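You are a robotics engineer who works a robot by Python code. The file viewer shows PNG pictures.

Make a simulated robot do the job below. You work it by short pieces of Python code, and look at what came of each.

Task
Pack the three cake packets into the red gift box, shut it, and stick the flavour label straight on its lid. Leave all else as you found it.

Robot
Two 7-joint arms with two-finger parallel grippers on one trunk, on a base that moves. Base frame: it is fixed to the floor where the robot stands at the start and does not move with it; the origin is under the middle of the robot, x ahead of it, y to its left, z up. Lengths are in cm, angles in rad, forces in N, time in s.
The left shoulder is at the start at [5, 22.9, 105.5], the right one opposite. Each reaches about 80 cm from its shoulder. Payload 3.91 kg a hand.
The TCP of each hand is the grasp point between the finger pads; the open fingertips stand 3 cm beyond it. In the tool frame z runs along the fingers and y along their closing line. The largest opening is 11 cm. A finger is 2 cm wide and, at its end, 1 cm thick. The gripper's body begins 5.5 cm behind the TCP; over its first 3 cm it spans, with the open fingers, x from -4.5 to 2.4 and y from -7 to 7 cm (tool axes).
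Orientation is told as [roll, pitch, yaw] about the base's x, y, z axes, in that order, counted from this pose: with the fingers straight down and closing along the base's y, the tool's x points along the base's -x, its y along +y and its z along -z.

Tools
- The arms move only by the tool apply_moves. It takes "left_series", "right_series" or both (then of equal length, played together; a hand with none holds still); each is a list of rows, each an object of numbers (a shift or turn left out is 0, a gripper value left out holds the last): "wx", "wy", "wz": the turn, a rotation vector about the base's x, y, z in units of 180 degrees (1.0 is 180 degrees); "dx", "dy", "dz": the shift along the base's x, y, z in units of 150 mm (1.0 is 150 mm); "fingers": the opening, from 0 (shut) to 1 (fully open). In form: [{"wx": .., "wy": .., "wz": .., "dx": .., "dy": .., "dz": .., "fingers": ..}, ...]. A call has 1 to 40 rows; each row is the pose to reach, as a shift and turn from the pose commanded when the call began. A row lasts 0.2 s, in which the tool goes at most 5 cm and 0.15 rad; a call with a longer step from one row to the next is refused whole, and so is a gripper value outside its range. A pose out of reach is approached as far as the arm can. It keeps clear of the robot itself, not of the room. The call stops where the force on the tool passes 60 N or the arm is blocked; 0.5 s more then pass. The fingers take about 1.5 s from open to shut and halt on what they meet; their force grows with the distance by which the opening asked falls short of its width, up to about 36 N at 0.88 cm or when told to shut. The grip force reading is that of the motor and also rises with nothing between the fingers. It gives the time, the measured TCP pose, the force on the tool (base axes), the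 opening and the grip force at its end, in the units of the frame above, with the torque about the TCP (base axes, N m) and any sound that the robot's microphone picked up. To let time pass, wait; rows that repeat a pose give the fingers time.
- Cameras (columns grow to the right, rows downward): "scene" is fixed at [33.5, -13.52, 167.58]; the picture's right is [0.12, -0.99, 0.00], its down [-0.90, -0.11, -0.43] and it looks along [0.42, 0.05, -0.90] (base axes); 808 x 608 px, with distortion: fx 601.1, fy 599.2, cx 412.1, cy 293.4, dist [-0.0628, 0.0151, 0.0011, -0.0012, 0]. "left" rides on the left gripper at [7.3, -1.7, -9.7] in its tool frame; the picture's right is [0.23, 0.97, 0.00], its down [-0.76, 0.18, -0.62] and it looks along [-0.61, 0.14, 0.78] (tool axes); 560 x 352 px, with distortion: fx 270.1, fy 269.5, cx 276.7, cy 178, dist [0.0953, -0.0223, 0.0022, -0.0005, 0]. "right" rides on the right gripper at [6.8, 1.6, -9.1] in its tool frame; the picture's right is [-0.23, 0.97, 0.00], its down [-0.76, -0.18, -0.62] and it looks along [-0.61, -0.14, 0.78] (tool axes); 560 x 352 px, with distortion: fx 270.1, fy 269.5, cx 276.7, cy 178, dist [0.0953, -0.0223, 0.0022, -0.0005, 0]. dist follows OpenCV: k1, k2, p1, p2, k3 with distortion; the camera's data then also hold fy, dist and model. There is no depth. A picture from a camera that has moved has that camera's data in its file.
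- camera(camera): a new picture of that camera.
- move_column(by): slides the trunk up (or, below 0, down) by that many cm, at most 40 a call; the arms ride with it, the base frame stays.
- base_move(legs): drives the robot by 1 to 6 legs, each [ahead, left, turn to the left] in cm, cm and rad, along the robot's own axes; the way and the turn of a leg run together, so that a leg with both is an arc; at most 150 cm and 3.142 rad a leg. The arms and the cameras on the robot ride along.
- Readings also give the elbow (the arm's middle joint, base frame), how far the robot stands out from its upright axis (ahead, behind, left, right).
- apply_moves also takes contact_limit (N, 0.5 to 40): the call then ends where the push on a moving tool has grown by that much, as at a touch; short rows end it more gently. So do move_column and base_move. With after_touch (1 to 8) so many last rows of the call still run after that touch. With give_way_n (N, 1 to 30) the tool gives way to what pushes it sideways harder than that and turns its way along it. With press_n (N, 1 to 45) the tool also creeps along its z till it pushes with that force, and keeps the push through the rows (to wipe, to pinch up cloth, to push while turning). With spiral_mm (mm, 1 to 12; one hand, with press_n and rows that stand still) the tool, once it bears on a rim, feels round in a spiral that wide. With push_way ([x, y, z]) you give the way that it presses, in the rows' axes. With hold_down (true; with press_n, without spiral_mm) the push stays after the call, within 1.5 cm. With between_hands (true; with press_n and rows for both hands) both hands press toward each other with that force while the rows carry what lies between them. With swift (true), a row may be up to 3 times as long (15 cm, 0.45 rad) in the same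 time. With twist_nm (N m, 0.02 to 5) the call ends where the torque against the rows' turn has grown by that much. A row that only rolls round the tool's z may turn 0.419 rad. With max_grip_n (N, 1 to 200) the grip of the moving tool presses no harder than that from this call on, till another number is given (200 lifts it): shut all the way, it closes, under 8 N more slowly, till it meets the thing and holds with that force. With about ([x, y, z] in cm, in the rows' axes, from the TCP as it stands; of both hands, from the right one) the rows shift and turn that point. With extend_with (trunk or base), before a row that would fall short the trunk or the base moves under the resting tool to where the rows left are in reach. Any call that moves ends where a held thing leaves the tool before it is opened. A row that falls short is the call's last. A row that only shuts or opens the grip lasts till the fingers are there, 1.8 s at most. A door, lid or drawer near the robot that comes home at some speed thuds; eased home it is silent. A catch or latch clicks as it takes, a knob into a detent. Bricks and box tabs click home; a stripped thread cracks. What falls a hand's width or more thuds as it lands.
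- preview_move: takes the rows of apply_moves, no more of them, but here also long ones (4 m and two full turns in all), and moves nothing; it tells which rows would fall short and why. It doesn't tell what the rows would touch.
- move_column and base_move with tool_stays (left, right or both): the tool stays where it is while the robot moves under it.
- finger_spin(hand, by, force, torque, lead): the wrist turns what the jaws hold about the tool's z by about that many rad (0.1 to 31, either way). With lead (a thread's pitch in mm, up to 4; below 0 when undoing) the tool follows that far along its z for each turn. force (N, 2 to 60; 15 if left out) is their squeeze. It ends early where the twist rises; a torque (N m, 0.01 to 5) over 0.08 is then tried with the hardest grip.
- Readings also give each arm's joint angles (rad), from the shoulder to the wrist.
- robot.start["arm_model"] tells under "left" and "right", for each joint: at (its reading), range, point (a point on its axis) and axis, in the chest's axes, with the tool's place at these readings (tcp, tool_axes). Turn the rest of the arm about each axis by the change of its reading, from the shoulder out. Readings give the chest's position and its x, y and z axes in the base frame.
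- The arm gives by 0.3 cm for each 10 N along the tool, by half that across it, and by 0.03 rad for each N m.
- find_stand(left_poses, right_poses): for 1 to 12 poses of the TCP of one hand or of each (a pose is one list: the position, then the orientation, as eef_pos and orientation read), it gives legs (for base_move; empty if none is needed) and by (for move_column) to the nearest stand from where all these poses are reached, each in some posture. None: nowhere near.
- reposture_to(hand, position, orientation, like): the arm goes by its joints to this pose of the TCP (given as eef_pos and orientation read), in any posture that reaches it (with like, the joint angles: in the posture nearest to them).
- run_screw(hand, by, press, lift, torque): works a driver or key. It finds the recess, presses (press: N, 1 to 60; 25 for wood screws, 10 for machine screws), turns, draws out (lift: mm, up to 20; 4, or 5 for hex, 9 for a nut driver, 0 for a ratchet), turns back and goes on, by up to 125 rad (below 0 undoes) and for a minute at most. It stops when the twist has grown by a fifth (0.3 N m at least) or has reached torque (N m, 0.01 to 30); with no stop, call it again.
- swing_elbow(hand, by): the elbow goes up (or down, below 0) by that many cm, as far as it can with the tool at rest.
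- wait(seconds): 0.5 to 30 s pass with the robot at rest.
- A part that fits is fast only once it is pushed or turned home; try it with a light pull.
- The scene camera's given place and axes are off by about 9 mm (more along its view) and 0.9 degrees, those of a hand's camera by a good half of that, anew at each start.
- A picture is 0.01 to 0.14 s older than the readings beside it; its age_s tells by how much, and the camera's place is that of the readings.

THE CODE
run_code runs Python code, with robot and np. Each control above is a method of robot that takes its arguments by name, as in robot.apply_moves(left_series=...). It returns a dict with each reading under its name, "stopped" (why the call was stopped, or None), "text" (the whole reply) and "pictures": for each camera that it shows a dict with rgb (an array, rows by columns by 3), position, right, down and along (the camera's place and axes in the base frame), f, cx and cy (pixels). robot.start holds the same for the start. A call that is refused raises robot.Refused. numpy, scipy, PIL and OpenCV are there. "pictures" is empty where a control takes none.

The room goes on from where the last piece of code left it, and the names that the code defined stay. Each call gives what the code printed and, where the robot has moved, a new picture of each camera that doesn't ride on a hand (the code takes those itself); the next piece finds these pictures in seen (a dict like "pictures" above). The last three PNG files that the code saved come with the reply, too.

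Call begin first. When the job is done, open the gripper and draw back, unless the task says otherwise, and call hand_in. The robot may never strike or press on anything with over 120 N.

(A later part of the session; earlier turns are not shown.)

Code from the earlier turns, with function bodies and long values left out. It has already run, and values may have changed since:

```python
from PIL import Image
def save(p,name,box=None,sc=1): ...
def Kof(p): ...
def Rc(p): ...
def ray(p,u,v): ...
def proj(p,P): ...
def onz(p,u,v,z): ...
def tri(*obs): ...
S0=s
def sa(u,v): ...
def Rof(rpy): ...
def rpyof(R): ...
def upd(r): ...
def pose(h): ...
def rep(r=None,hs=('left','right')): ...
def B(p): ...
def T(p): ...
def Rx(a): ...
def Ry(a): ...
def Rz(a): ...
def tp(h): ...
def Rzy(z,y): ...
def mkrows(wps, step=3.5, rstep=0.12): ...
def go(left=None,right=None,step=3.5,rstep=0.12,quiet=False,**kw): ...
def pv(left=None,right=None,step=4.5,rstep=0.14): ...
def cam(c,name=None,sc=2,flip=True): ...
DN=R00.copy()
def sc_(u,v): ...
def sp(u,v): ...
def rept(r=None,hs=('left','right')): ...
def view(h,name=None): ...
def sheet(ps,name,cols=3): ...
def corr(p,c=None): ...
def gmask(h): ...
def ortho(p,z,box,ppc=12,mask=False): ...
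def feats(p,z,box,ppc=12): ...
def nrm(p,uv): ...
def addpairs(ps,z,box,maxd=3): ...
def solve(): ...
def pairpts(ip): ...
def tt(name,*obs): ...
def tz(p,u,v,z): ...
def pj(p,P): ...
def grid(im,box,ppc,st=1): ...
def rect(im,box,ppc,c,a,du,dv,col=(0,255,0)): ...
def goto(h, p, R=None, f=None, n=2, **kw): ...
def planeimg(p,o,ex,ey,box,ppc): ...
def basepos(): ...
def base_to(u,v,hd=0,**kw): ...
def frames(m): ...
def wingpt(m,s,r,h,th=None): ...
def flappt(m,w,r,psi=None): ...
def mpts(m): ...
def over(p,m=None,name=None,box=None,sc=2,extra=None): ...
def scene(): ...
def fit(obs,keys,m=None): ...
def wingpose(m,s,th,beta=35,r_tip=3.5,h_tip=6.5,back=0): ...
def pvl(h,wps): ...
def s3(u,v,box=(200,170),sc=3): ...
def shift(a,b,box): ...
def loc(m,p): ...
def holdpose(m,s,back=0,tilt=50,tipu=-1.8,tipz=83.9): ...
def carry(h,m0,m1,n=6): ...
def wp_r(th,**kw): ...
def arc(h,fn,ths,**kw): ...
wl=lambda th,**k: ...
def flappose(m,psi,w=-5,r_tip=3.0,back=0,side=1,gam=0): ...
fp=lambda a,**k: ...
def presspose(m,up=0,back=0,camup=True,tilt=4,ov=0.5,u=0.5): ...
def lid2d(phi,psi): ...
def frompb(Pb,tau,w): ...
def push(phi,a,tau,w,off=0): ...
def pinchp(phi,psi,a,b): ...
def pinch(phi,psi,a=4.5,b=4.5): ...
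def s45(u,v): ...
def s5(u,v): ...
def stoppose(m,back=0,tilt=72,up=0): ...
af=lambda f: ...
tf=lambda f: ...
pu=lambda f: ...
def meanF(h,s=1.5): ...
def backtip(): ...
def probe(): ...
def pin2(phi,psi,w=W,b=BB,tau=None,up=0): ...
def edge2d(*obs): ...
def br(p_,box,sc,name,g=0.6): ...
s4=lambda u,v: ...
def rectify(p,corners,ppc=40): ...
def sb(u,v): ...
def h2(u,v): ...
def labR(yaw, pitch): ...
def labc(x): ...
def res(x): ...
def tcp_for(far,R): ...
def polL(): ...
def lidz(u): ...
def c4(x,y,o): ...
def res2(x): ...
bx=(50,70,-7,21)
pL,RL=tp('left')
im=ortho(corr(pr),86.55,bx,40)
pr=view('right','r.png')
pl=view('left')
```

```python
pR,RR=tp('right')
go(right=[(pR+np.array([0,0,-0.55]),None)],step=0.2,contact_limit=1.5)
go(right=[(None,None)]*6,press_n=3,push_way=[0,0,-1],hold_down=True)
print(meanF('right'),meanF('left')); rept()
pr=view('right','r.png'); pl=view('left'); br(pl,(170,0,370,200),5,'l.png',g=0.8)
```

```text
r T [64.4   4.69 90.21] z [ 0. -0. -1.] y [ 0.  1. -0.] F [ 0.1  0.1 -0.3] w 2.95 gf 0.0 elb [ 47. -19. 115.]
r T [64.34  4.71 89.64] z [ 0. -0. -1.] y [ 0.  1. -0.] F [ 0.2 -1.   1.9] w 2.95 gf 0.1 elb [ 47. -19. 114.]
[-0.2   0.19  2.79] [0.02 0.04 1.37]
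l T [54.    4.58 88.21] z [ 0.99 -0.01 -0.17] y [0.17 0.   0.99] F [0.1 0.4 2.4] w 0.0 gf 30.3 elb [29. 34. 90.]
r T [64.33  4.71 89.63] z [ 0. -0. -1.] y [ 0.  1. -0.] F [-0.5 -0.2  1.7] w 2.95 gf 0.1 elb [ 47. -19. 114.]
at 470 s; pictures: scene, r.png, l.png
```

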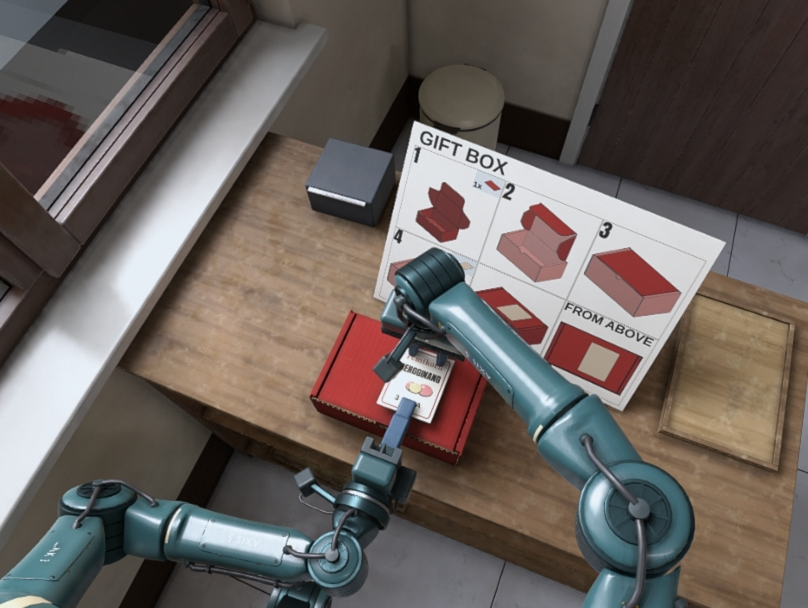

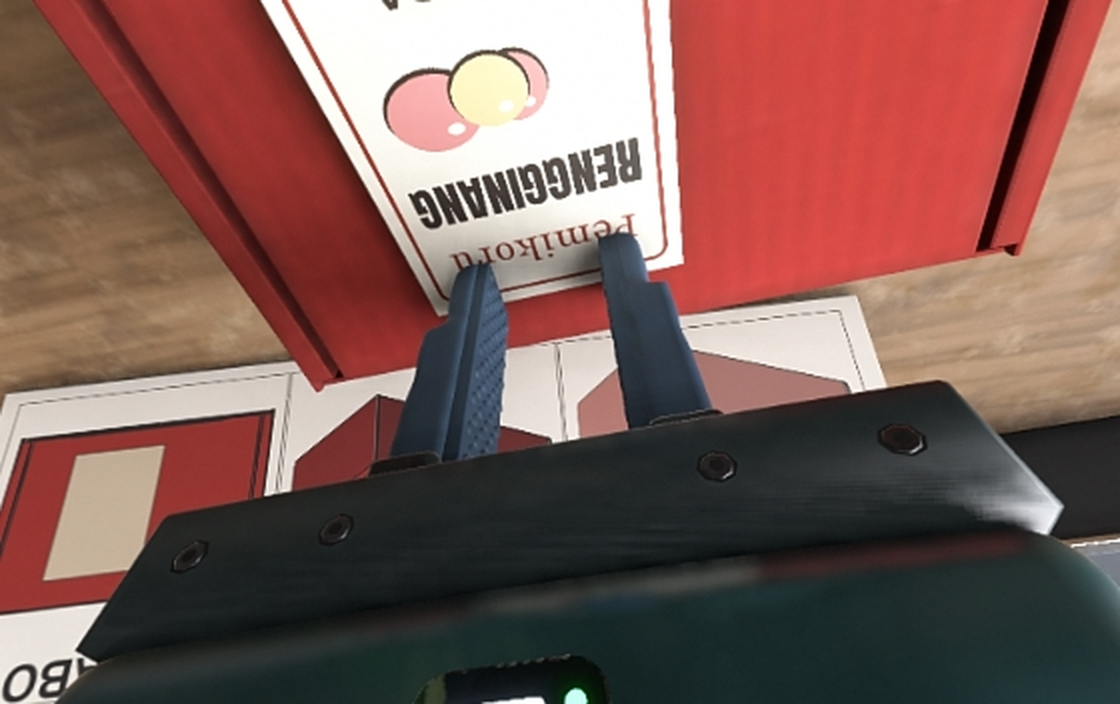

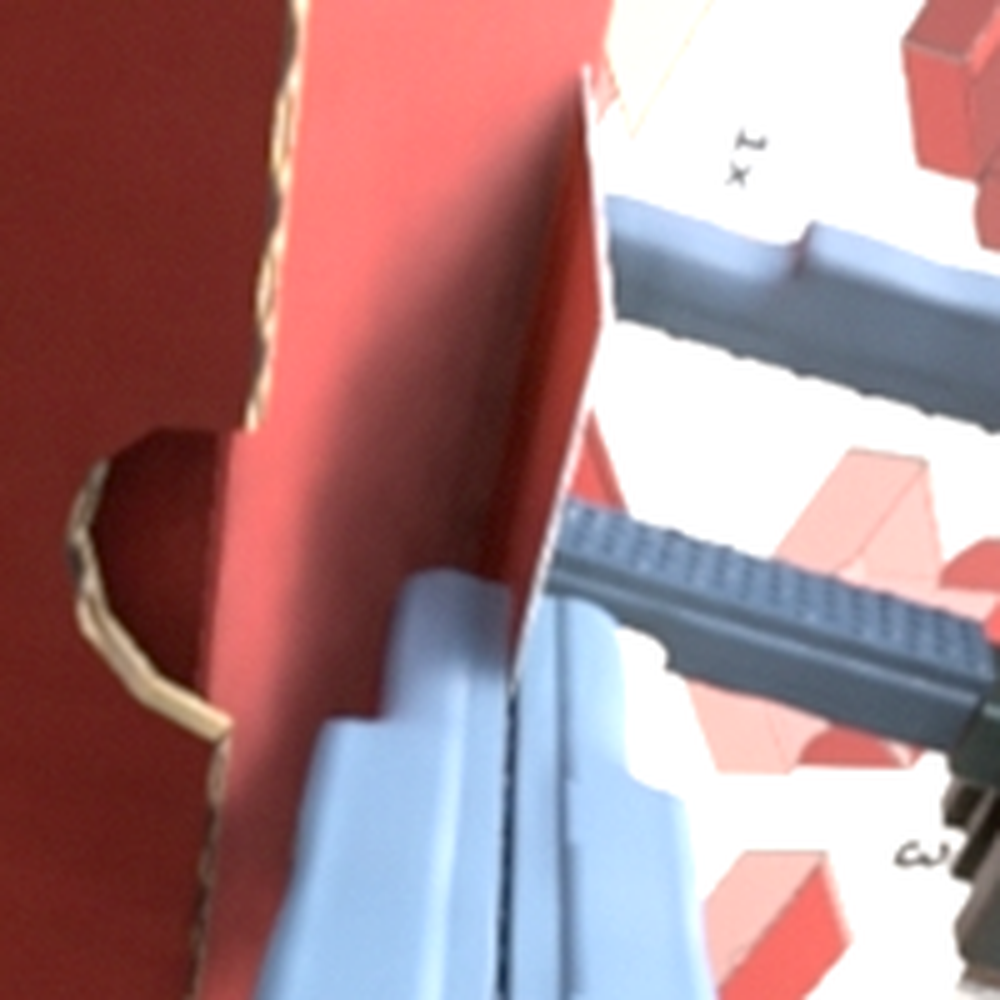

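```python
pL,RL=tp('left')
go(left=[(pL+np.array([0,0,0.2]),None,0.7)]*4)
pl=view('left'); br(pl,(170,0,370,200),5,'l0.png',g=0.8)
pL,RL=tp('left')
go(left=[(pL-RL[:,2]*2.8,None)],step=0.4,contact_limit=2.5)
rept()
pr=view('right','r.png'); pl=view('left'); br(pl,(170,0,370,200),5,'l.png',g=0.8)
```

```text
l T [54.05  4.69 88.43] z [ 0.99 -0.01 -0.17] y [0.17 0.   0.99] F [-0.3 -0.9 -1.1] w 0.8 gf 0.0 elb [29. 34. 90.]
l T [51.2   4.71 88.88] z [ 0.99 -0.01 -0.17] y [0.17 0.   0.99] F [0.5 0.8 0.2] w 0.79 gf 0.0 elb [27. 34. 90.]
l T [51.2   4.71 88.88] z [ 0.99 -0.01 -0.17] y [0.17 0.   0.99] F [0.5 0.8 0.2] w 0.79 gf 0.0 elb [27. 34. 90.]
r T [64.38  4.77 89.31] z [ 0. -0. -1.] y [ 0.  1. -0.] F [ 0.2 -0.1  0.7] w 2.95 gf 0.1 elb [ 47. -19. 114.]
at 473 s; pictures: scene, l0.png, r.png, l.png
```

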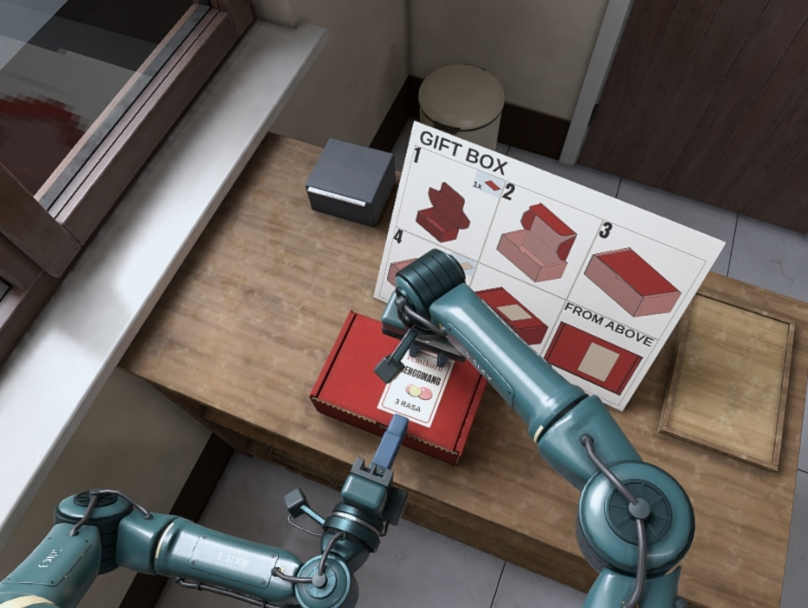

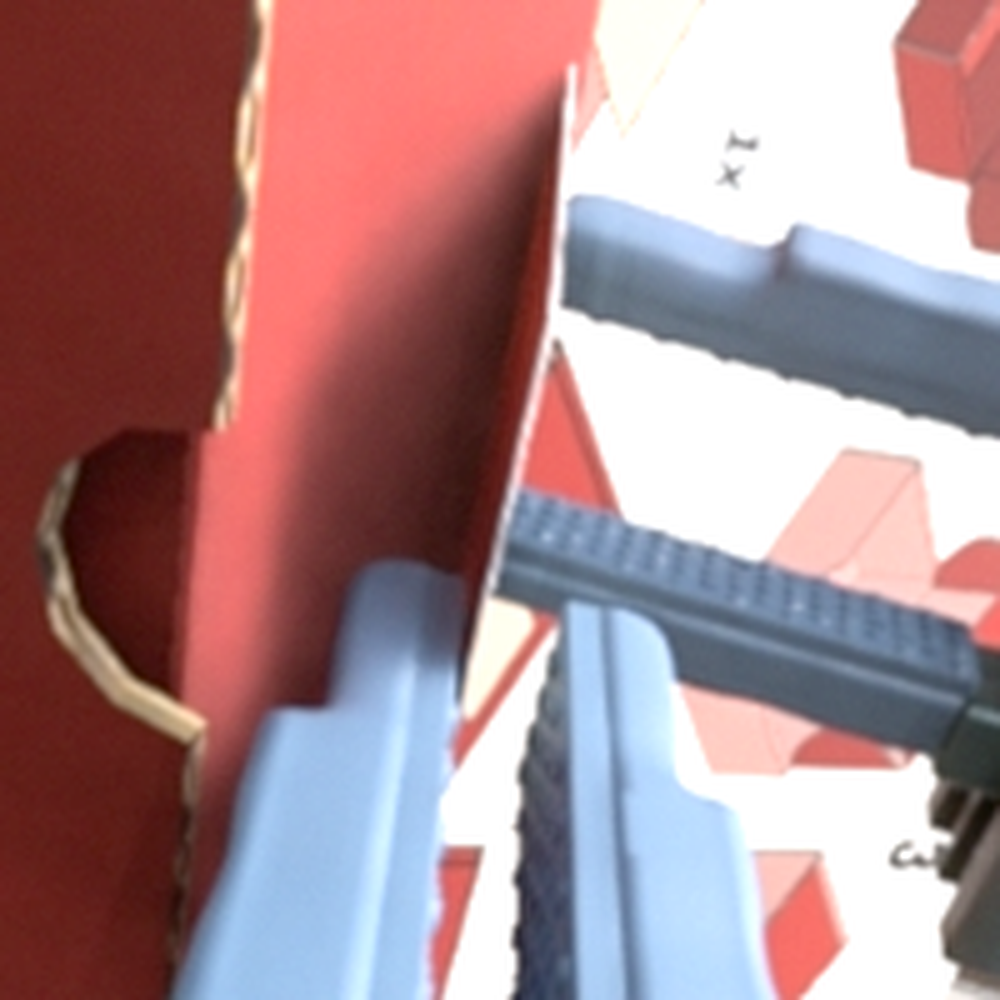

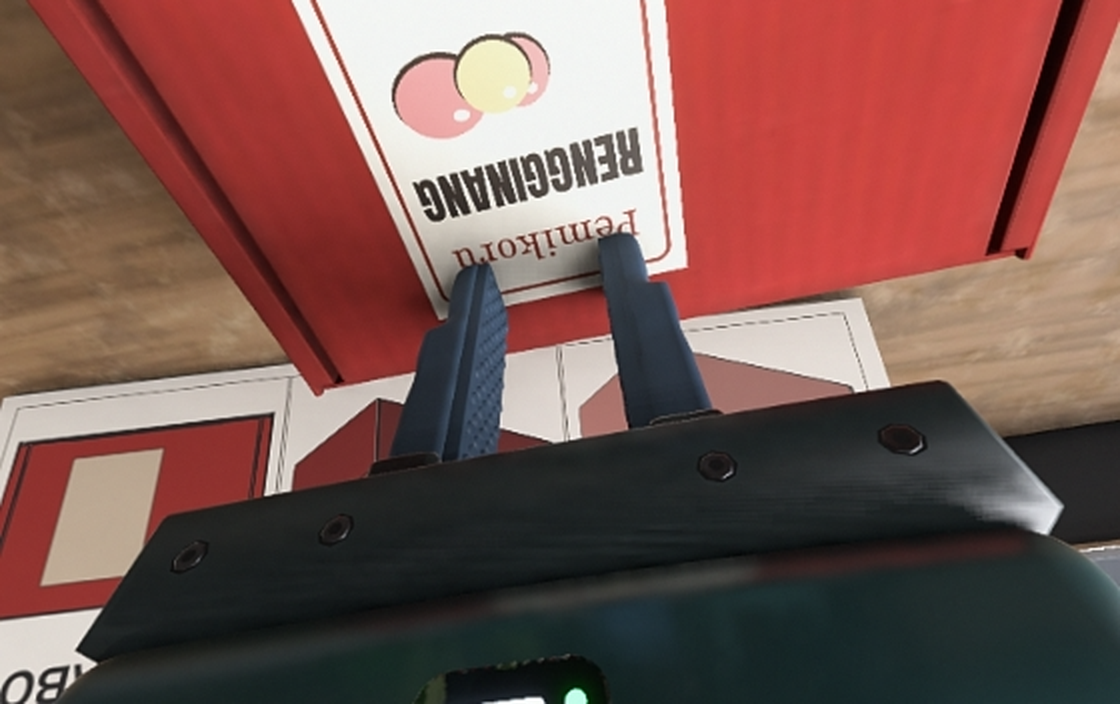

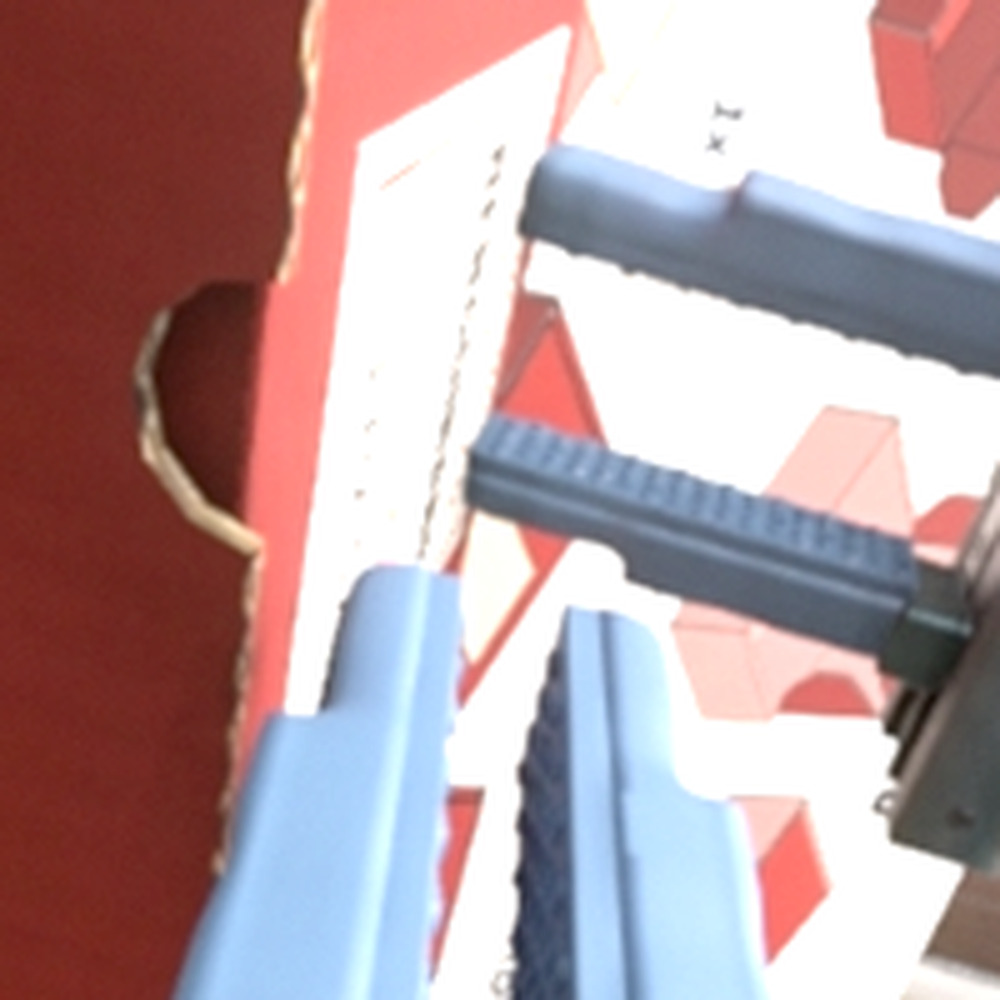

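```python
pL,RL=tp('left')
go(left=[(pL+np.array([-3,0,1.5]),None)],step=1.0)
print(meanF('right'))
pr=view('right'); S=scene()
im=ortho(corr(pr),86.3,bx,40); Image.fromarray(grid(im,bx,40)).save('or.png')
im=ortho(corr(S),86.3,bx,40); Image.fromarray(grid(im,bx,40)).save('os.png')
```

```text
l T [48.28  4.77 90.2 ] z [ 0.99 -0.01 -0.17] y [0.17 0.   0.99] F [ 0.4 -0.5 -1. ] w 0.79 gf 0.0 elb [27. 35. 90.]
[ 0.08 -0.11  2.63]
at 476 s; pictures: scene, or.png, os.png
```

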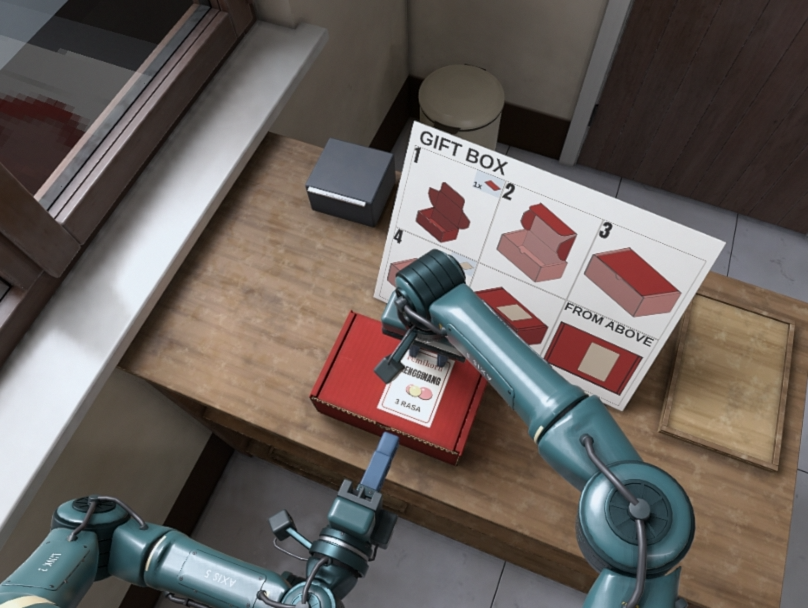

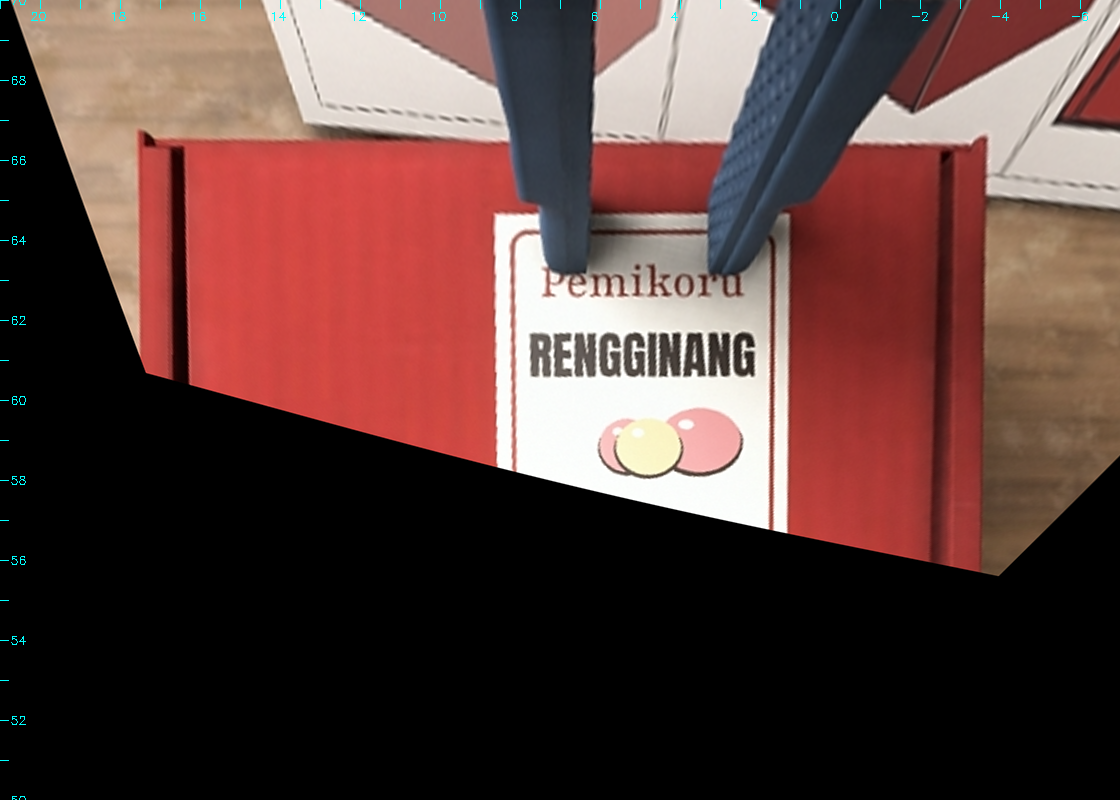

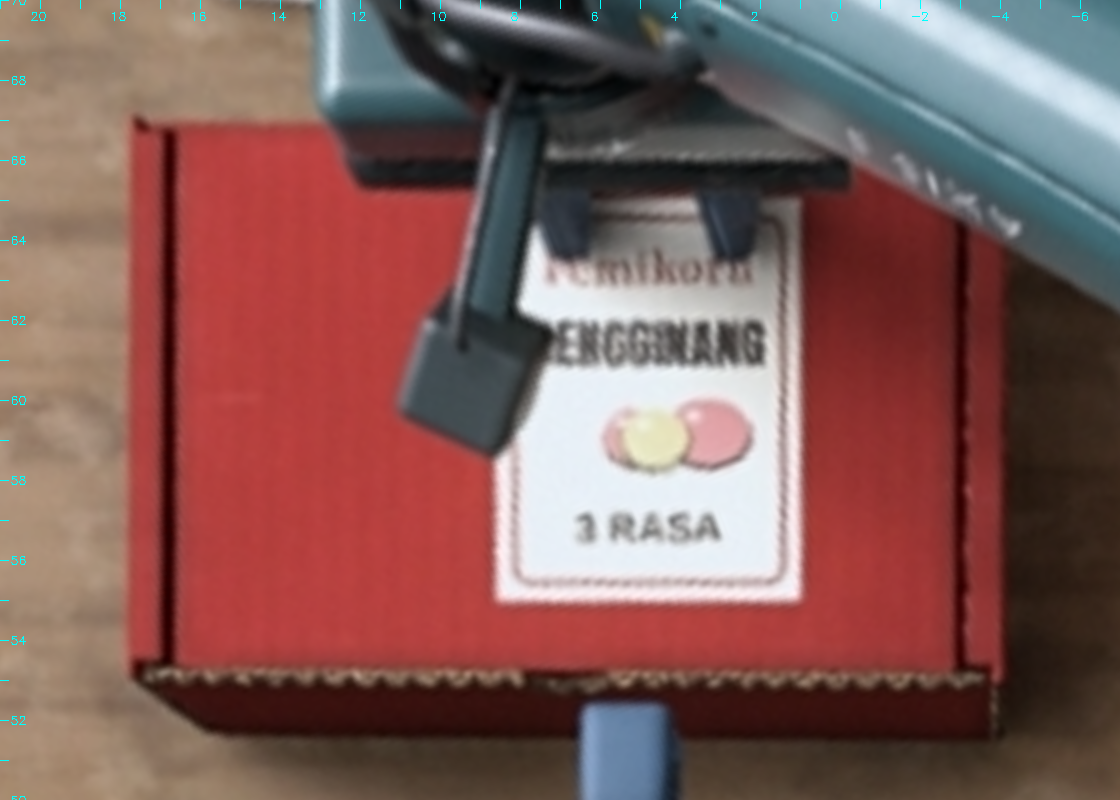

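```python
go(left=[(np.array([47.5,12,91.]),None)],step=2)
def pressat(u,v,w,F=8,n=7,hover=90.1):
    p,_=tp('right')
    if p[2]<hover-0.2: go(right=[(np.array([p[0],p[1],hover+0.2]),None)],step=0.5,quiet=True)
    go(right=[(np.array([u,v,hover]),DN,w)]+[(None,None)]*3,step=1.5,quiet=True)
    go(right=[(np.array([u,v,lidz(u)+3+0.15]),None)],step=0.25,contact_limit=2,quiet=True)
    go(right=[(None,None)]*n,press_n=F,push_way=[0,0,-1])
    print('   F',meanF('right'),'tip z',round(tp('right')[0][2]-3,2))
go(right=[(None,None)]*7,press_n=8,push_way=[0,0,-1]); print(meanF('right'))
pressat(62,4.8,3.0)
pressat(59.8,4.8,0.0)
pr=view('right','r.png'); pl=view('left','l.png')
```

```text
l T [47.48 11.92 91.18] z [ 0.99 -0.01 -0.17] y [0.17 0.   0.99] F [-0.1 -0.1  0.8] w 0.79 gf 0.0 elb [24. 42. 93.]
r T [64.45  4.66 89.46] z [ 0.01 -0.   -1.  ] y [ 0.  1. -0.] F [-0.9 -1.6  8. ] w 2.95 gf 0.0 elb [ 47. -19. 114.]
[-0.8  -0.8   7.98]
r T [61.91  4.74 89.2 ] z [-0. -0. -1.] y [ 0.  1. -0.] F [-1.1 -0.8  8. ] w 2.95 gf 0.1 elb [ 47. -21. 114.]
   F [-1.15 -1.55  8.1 ] tip z 86.2
r T [59.83  4.96 89.31] z [ 0.01  0.   -1.  ] y [0. 1. 0.] F [-1.1 -1.2  7.9] w 0.0 gf 27.4 elb [ 47. -22. 115.]
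   F [ 0.16 -0.77  7.77] tip z 86.31
at 492 s; pictures: scene, r.png, l.png
```

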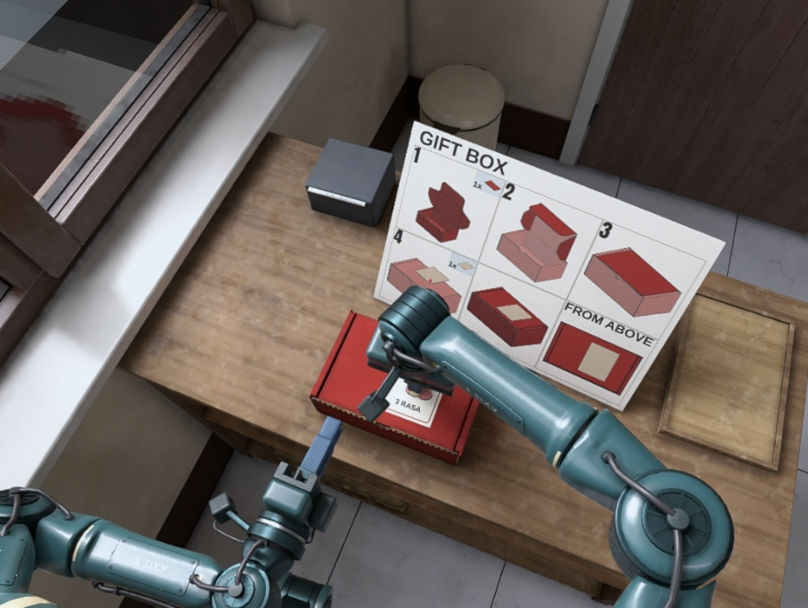

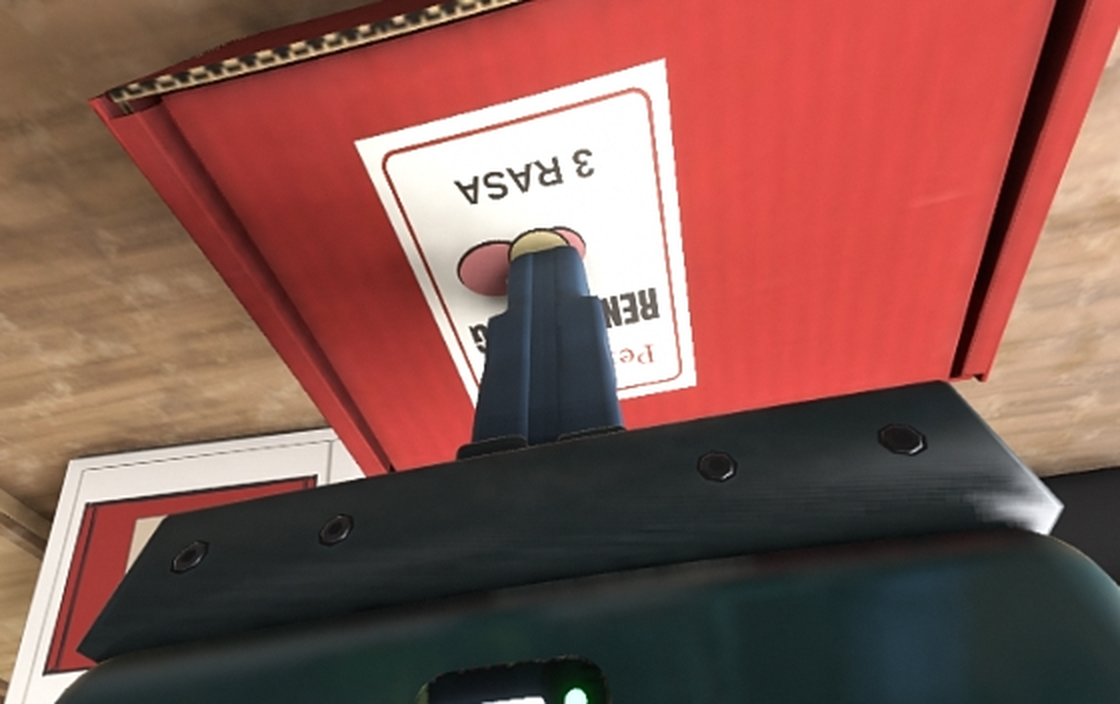

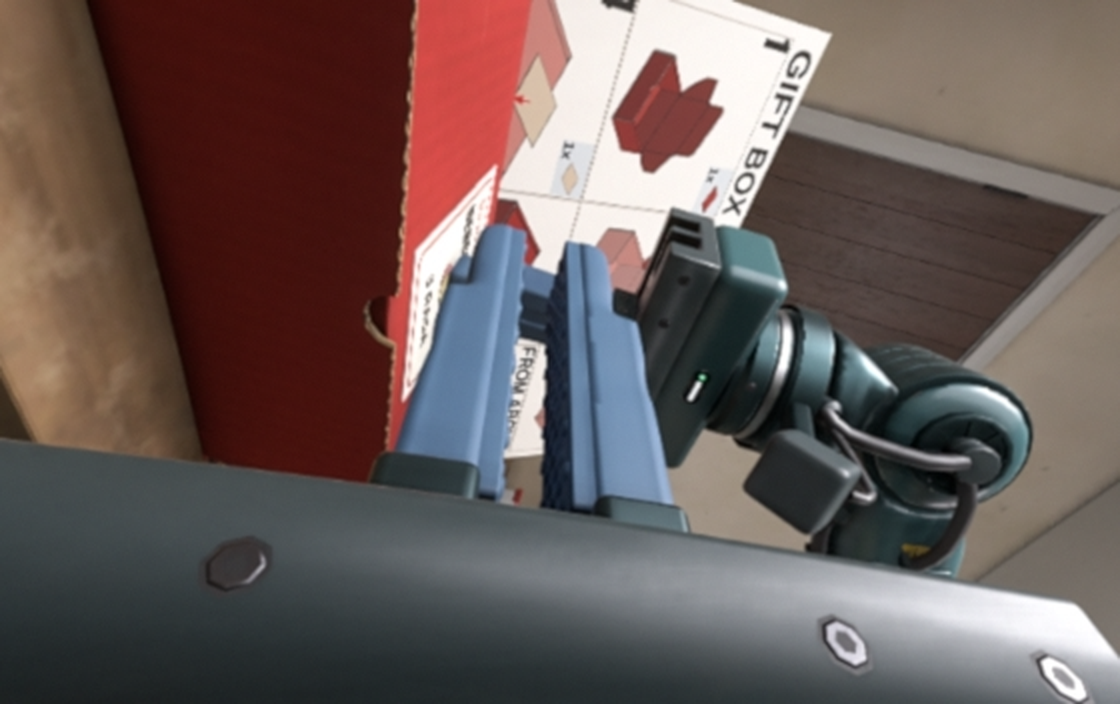

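```python
pressat(57.8,4.8,2.0)
pressat(56.1,4.8,0.0)
pressat(56.1,4.8,4.9)
pressat(59.8,4.8,4.9)
pressat(63.7,4.8,4.9)
pressat(63.7,4.8,0.0)
p,_=tp('right')
go(right=[(p+np.array([0,0,1.5]),None)],step=0.5)
go(right=[(np.array([59.5,5.2,100.]),DN,11)],step=2.5)
go(right=[(None,None)]*3)
pr=view('right','r.png'); pl=view('left','l.png')
im=ortho(corr(pr),86.3,bx,40); Image.fromarray(grid(im,bx,40)).save('or.png')
```

```text
r T [57.74  4.77 89.19] z [ 0.01  0.   -1.  ] y [0. 1. 0.] F [-0.5 -2.   8. ] w 2.0 gf 0.2 elb [ 47. -23. 115.]
   F [-0.96 -1.7   8.13] tip z 86.19
r T [56.08  4.87 89.08] z [ 0.   -0.01 -1.  ] y [ 0.    1.   -0.01] F [-2.1 -2.2  8.4] w 0.0 gf 28.2 elb [ 47. -23. 115.]
   F [-1.34 -1.85  8.09] tip z 86.08
r T [56.    4.72 89.11] z [ 0.01 -0.   -1.  ] y [-0.01  1.   -0.  ] F [-1.9 -1.2  7.9] w 4.92 gf 0.2 elb [ 47. -23. 115.]
   F [-1.11 -1.44  7.58] tip z 86.11
r T [59.87  4.72 89.23] z [-0. -0. -1.] y [-0.  1. -0.] F [-0.6 -1.5  7.9] w 4.91 gf 0.4 elb [ 47. -21. 115.]
   F [-1.47 -1.45  8.06] tip z 86.23
r T [63.71  4.84 89.21] z [ 0.  0. -1.] y [0. 1. 0.] F [ 1.7 -0.4  7.3] w 4.91 gf 0.0 elb [ 47. -19. 114.]
   F [ 0.88 -0.48  7.38] tip z 86.21
r T [63.81  4.79 89.33] z [ 0.  0. -1.] y [0. 1. 0.] F [-1.  -1.3  7.4] w 0.0 gf 27.8 elb [ 47. -20. 114.]
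   F [-1.09 -1.63  7.61] tip z 86.33
r T [63.63  4.76 90.39] z [ 0.  0. -1.] y [0. 1. 0.] F [ 0.1 -0.5 -0.5] w 0.0 gf 27.8 elb [ 47. -20. 115.]
r T [ 59.56   5.34 100.  ] z [-0. -0. -1.] y [ 0.  1. -0.] F [ 0.  -0.2  0.6] w 10.34 gf 1.0 elb [ 47. -22. 120.]
r T [59.55  5.36 99.98] z [-0.01 -0.   -1.  ] y [ 0.  1. -0.] F [-0.7  0.1  0.6] w 10.97 gf 0.0 elb [ 47. -22. 120.]
at 532 s; pictures: scene, r.png, l.png, or.png
```

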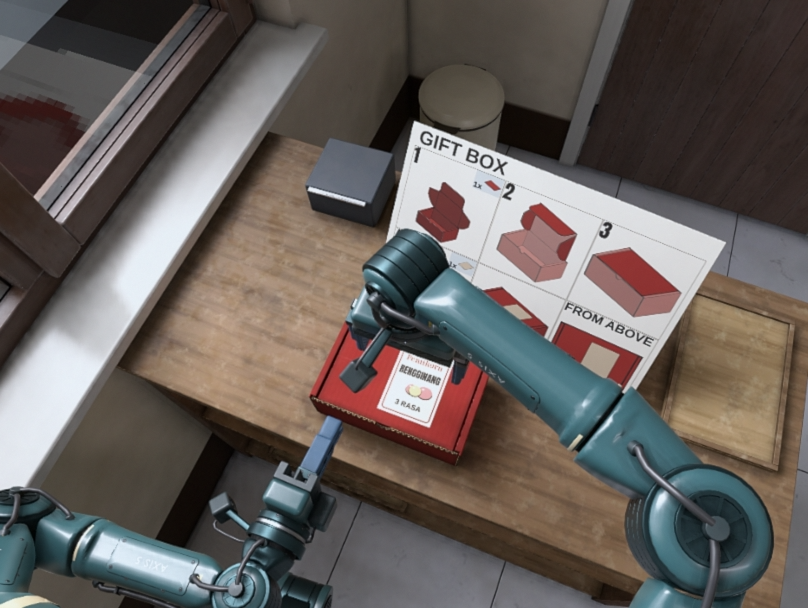

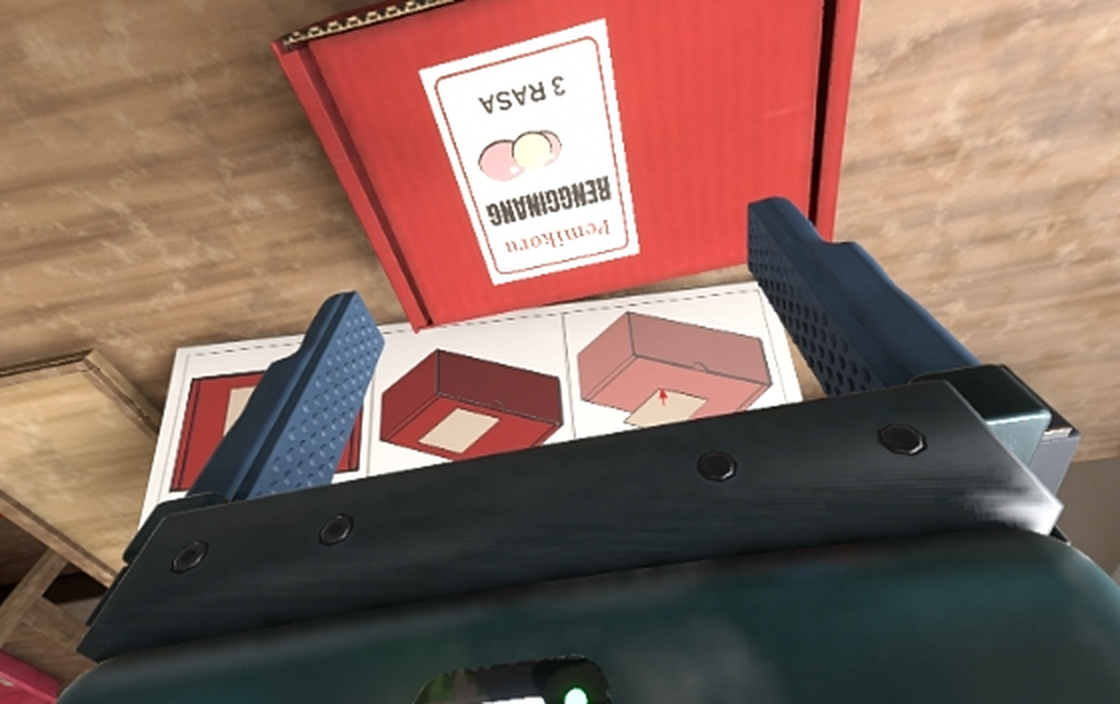

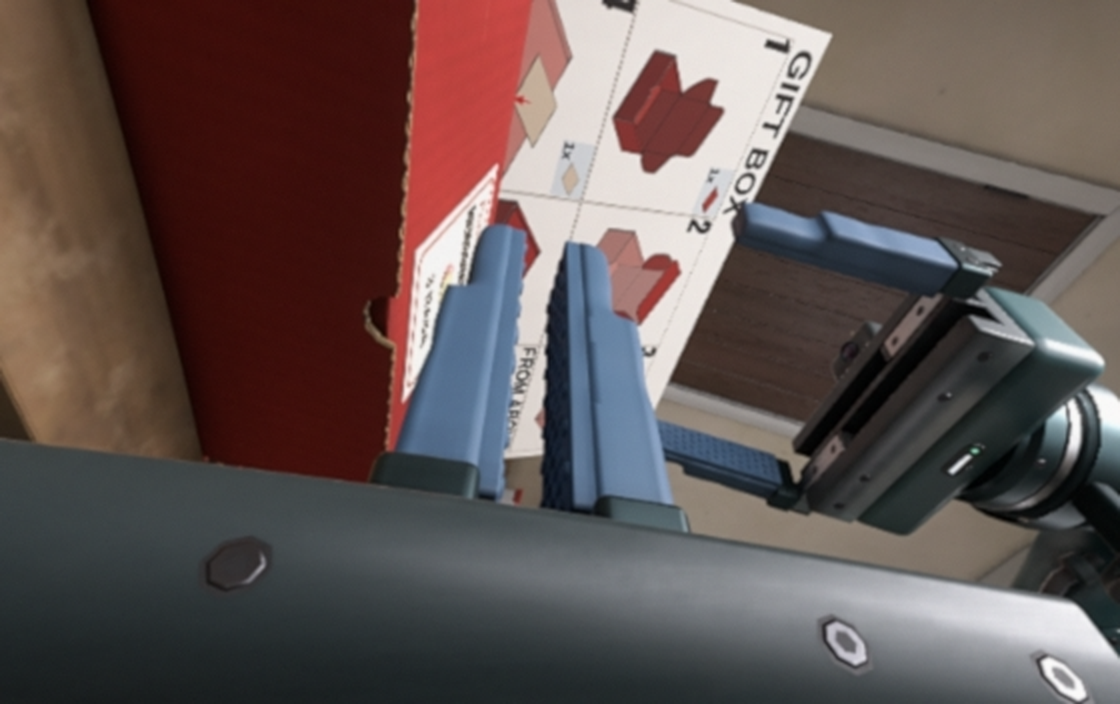

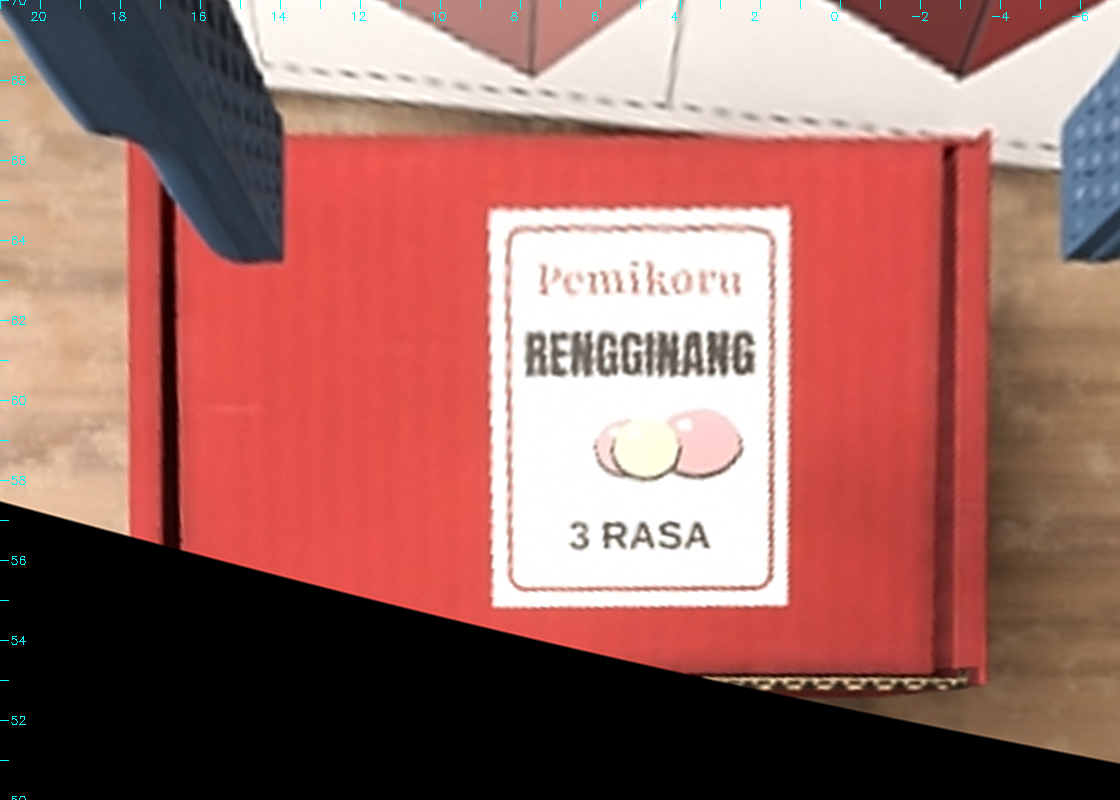

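```python
prA=pr; SA=scene()
go(right=[(np.array([59.8,4.8,92.]),DN,2.0)]+[(None,None)]*3,step=2,quiet=True)
go(right=[(np.array([59.8,4.8,89.5]),None)],step=0.3,contact_limit=1.5,quiet=True)
go(right=[(None,None)]*6,press_n=2,push_way=[0,0,-1])
print(meanF('right'))
a=view('right'); la=view('left'); p,_=tp('right')
go(right=[(p+np.array([0,0.6,0]),None)]+[(None,None)]*2,step=0.08,press_n=2,push_way=[0,0,-1])
print(meanF('right'))
b=view('right'); lb=view('left')
p,_=tp('right')
go(right=[(p+np.array([0,0,1.5]),None)],step=0.5,quiet=True)
go(right=[(np.array([59.5,5.2,100.]),DN,11)]+[(None,None)]*3,step=2.5)
pr=view('right')
bx2=(51,69,-6,20)
Image.fromarray(np.vstack([grid(ortho(corr(x),86.3,bx2,30),bx2,30) for x in (a,b)])).save('ab.png')
Image.fromarray(np.vstack([grid(ortho(corr(x),86.3,bx2,30),bx2,30) for x in (prA,pr)])).save('ba.png')
```

```text
r T [59.94  4.88 89.24] z [-0.  0. -1.] y [-0.01  1.    0.  ] F [-0.6 -0.1  1.7] w 2.01 gf 0.0 elb [ 47. -22. 114.]
[-0.25 -0.57  2.51]
r T [59.73  5.38 89.16] z [ 0.  0. -1.] y [-0.01  1.    0.  ] F [ 0.9 -0.3  1.1] w 2.01 gf 0.1 elb [ 47. -21. 115.]
[-0.15  0.01  2.43]
r T [59.48  5.32 99.9 ] z [ 0.  0. -1.] y [-0.  1. -0.] F [0.4 0.3 0. ] w 11.01 gf 0.1 elb [ 47. -22. 120.]
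at 545 s; pictures: scene, ab.png, ba.png
```

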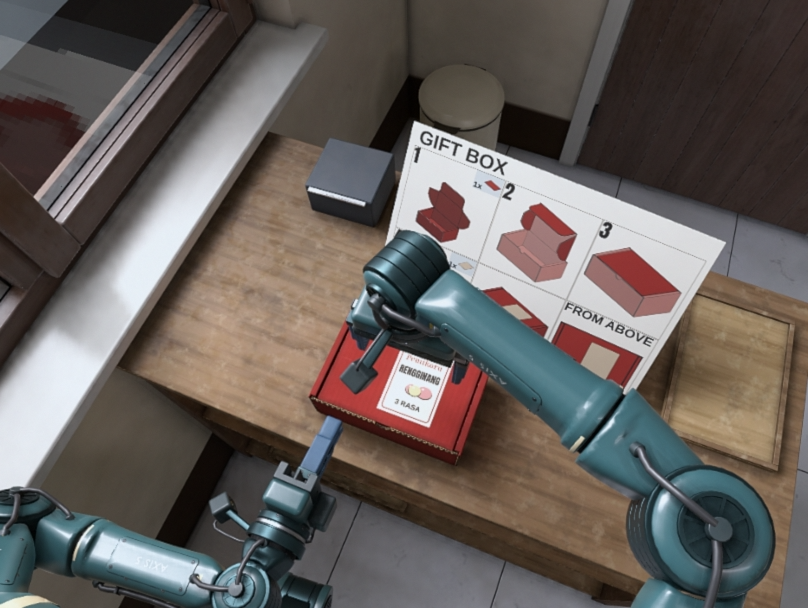

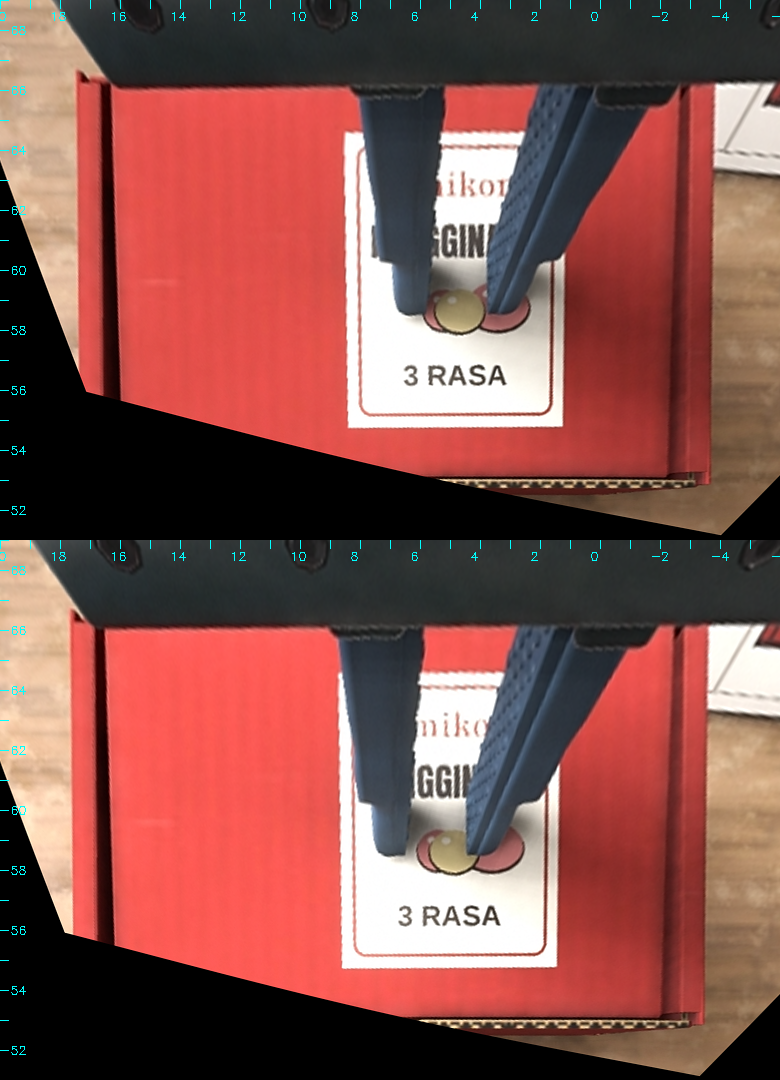

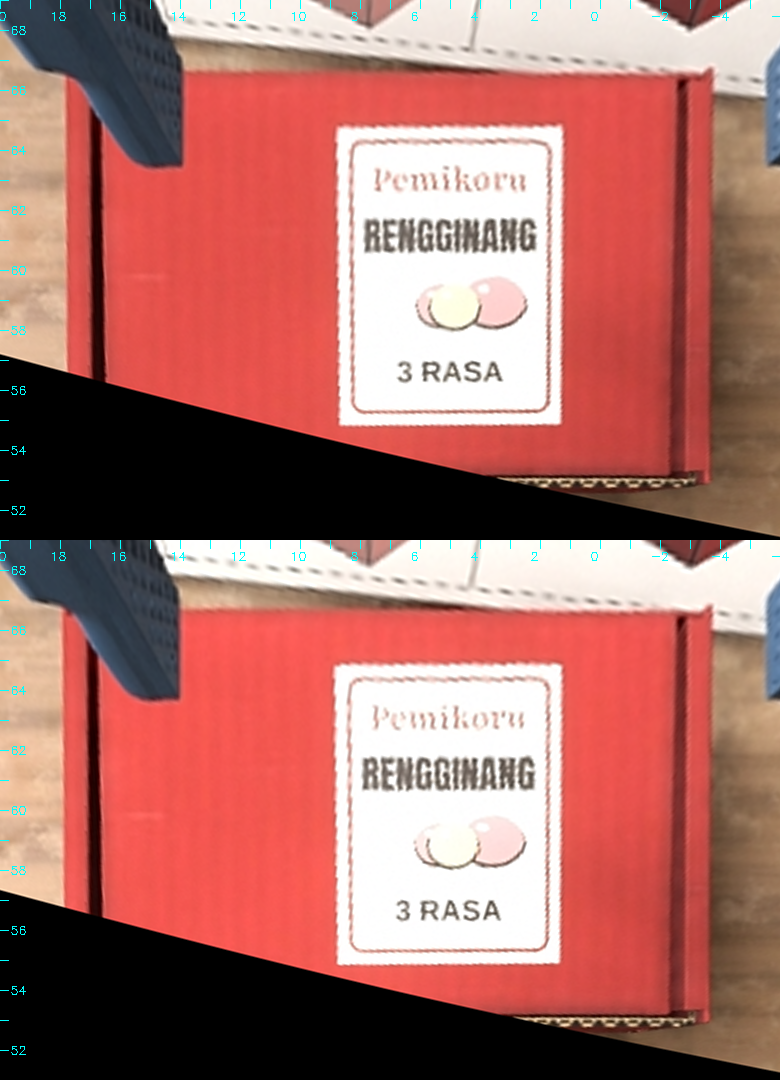

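```python
wl=[(np.array([47.5,20,97.]),labR(0,25),None),(np.array([48,32,104.]),labR(0,55),11)]
wr=[(np.array([56,-10,104.]),DN),(np.array([47,-24,106.]),DN)]
pvl('left',[(a,b) for a,b,c in wl]); pvl('right',wr)
go(right=wr,step=3)
go(left=wl,step=3)
go(left=[(None,None,11)]*4)
upd(robot.wait(seconds=5)); rept()
S=scene()
save(S,'s.png',(290,280,520,490),5)
Image.fromarray(np.hstack([S0['rgb'],S['rgb']])).save('cmp.png')
im=ortho(corr(S),86.3,bx,40); Image.fromarray(grid(im,bx,40)).save('os.png')
for nm,b_ in dict(disp=(362,140,400,228),sheet=(560,180,730,290),tray=(745,330,800,470)).items(): print(nm,shift(S0,S,b_))
```

```text
left hand would fall short: row 1, 2 (row 1: joint 4 at its end (1 is at the shoulder); short by 5.5 cm and 0.157 rad; another posture of the arm reaches the last pose; with extend_with the robot looks for a place from which the rows are in reach)
every row is in reach
r T [ 47.09 -24.11 106.1 ] z [-0.  0. -1.] y [0. 1. 0.] F [ 1.1 -1.1 -0.3] w 11.01 gf 0.1 elb [ 31. -49. 120.]
l T [47.46 15.96 93.8 ] z [ 0.96 -0.01 -0.3 ] y [ 0.3  -0.01  0.96] F [-0.2  0.9  0.2] w 0.79 gf 0.0 elb [24. 45. 96.]
  !! left hand out of reach, approached as far as the arm can: row 2 (row 2: joint 4 at its end (1 is at the shoulder); short by 0.3 cm and 0.017 rad)
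l T [47.47 15.95 93.81] z [ 0.96 -0.01 -0.3 ] y [ 0.3  -0.01  0.96] F [-0.1  0.3 -0.3] w 11.01 gf 0.0 elb [24. 45. 96.]
l T [47.47 15.95 93.81] z [ 0.96 -0.01 -0.3 ] y [ 0.3  -0.01  0.96] F [-0.5  1.2 -0.3] w 11.01 gf 0.0 elb [24. 45. 96.]
r T [ 47.12 -24.11 106.07] z [-0.  0. -1.] y [0. 1. 0.] F [-0.1  0.1  0.2] w 11.01 gf 0.1 elb [ 32. -50. 120.]
disp [-0.07  0.02]
sheet [ 0.28 -0.37]
tray [-0.1   0.21]
at 556 s; pictures: scene, s.png, cmp.png, os.png
```

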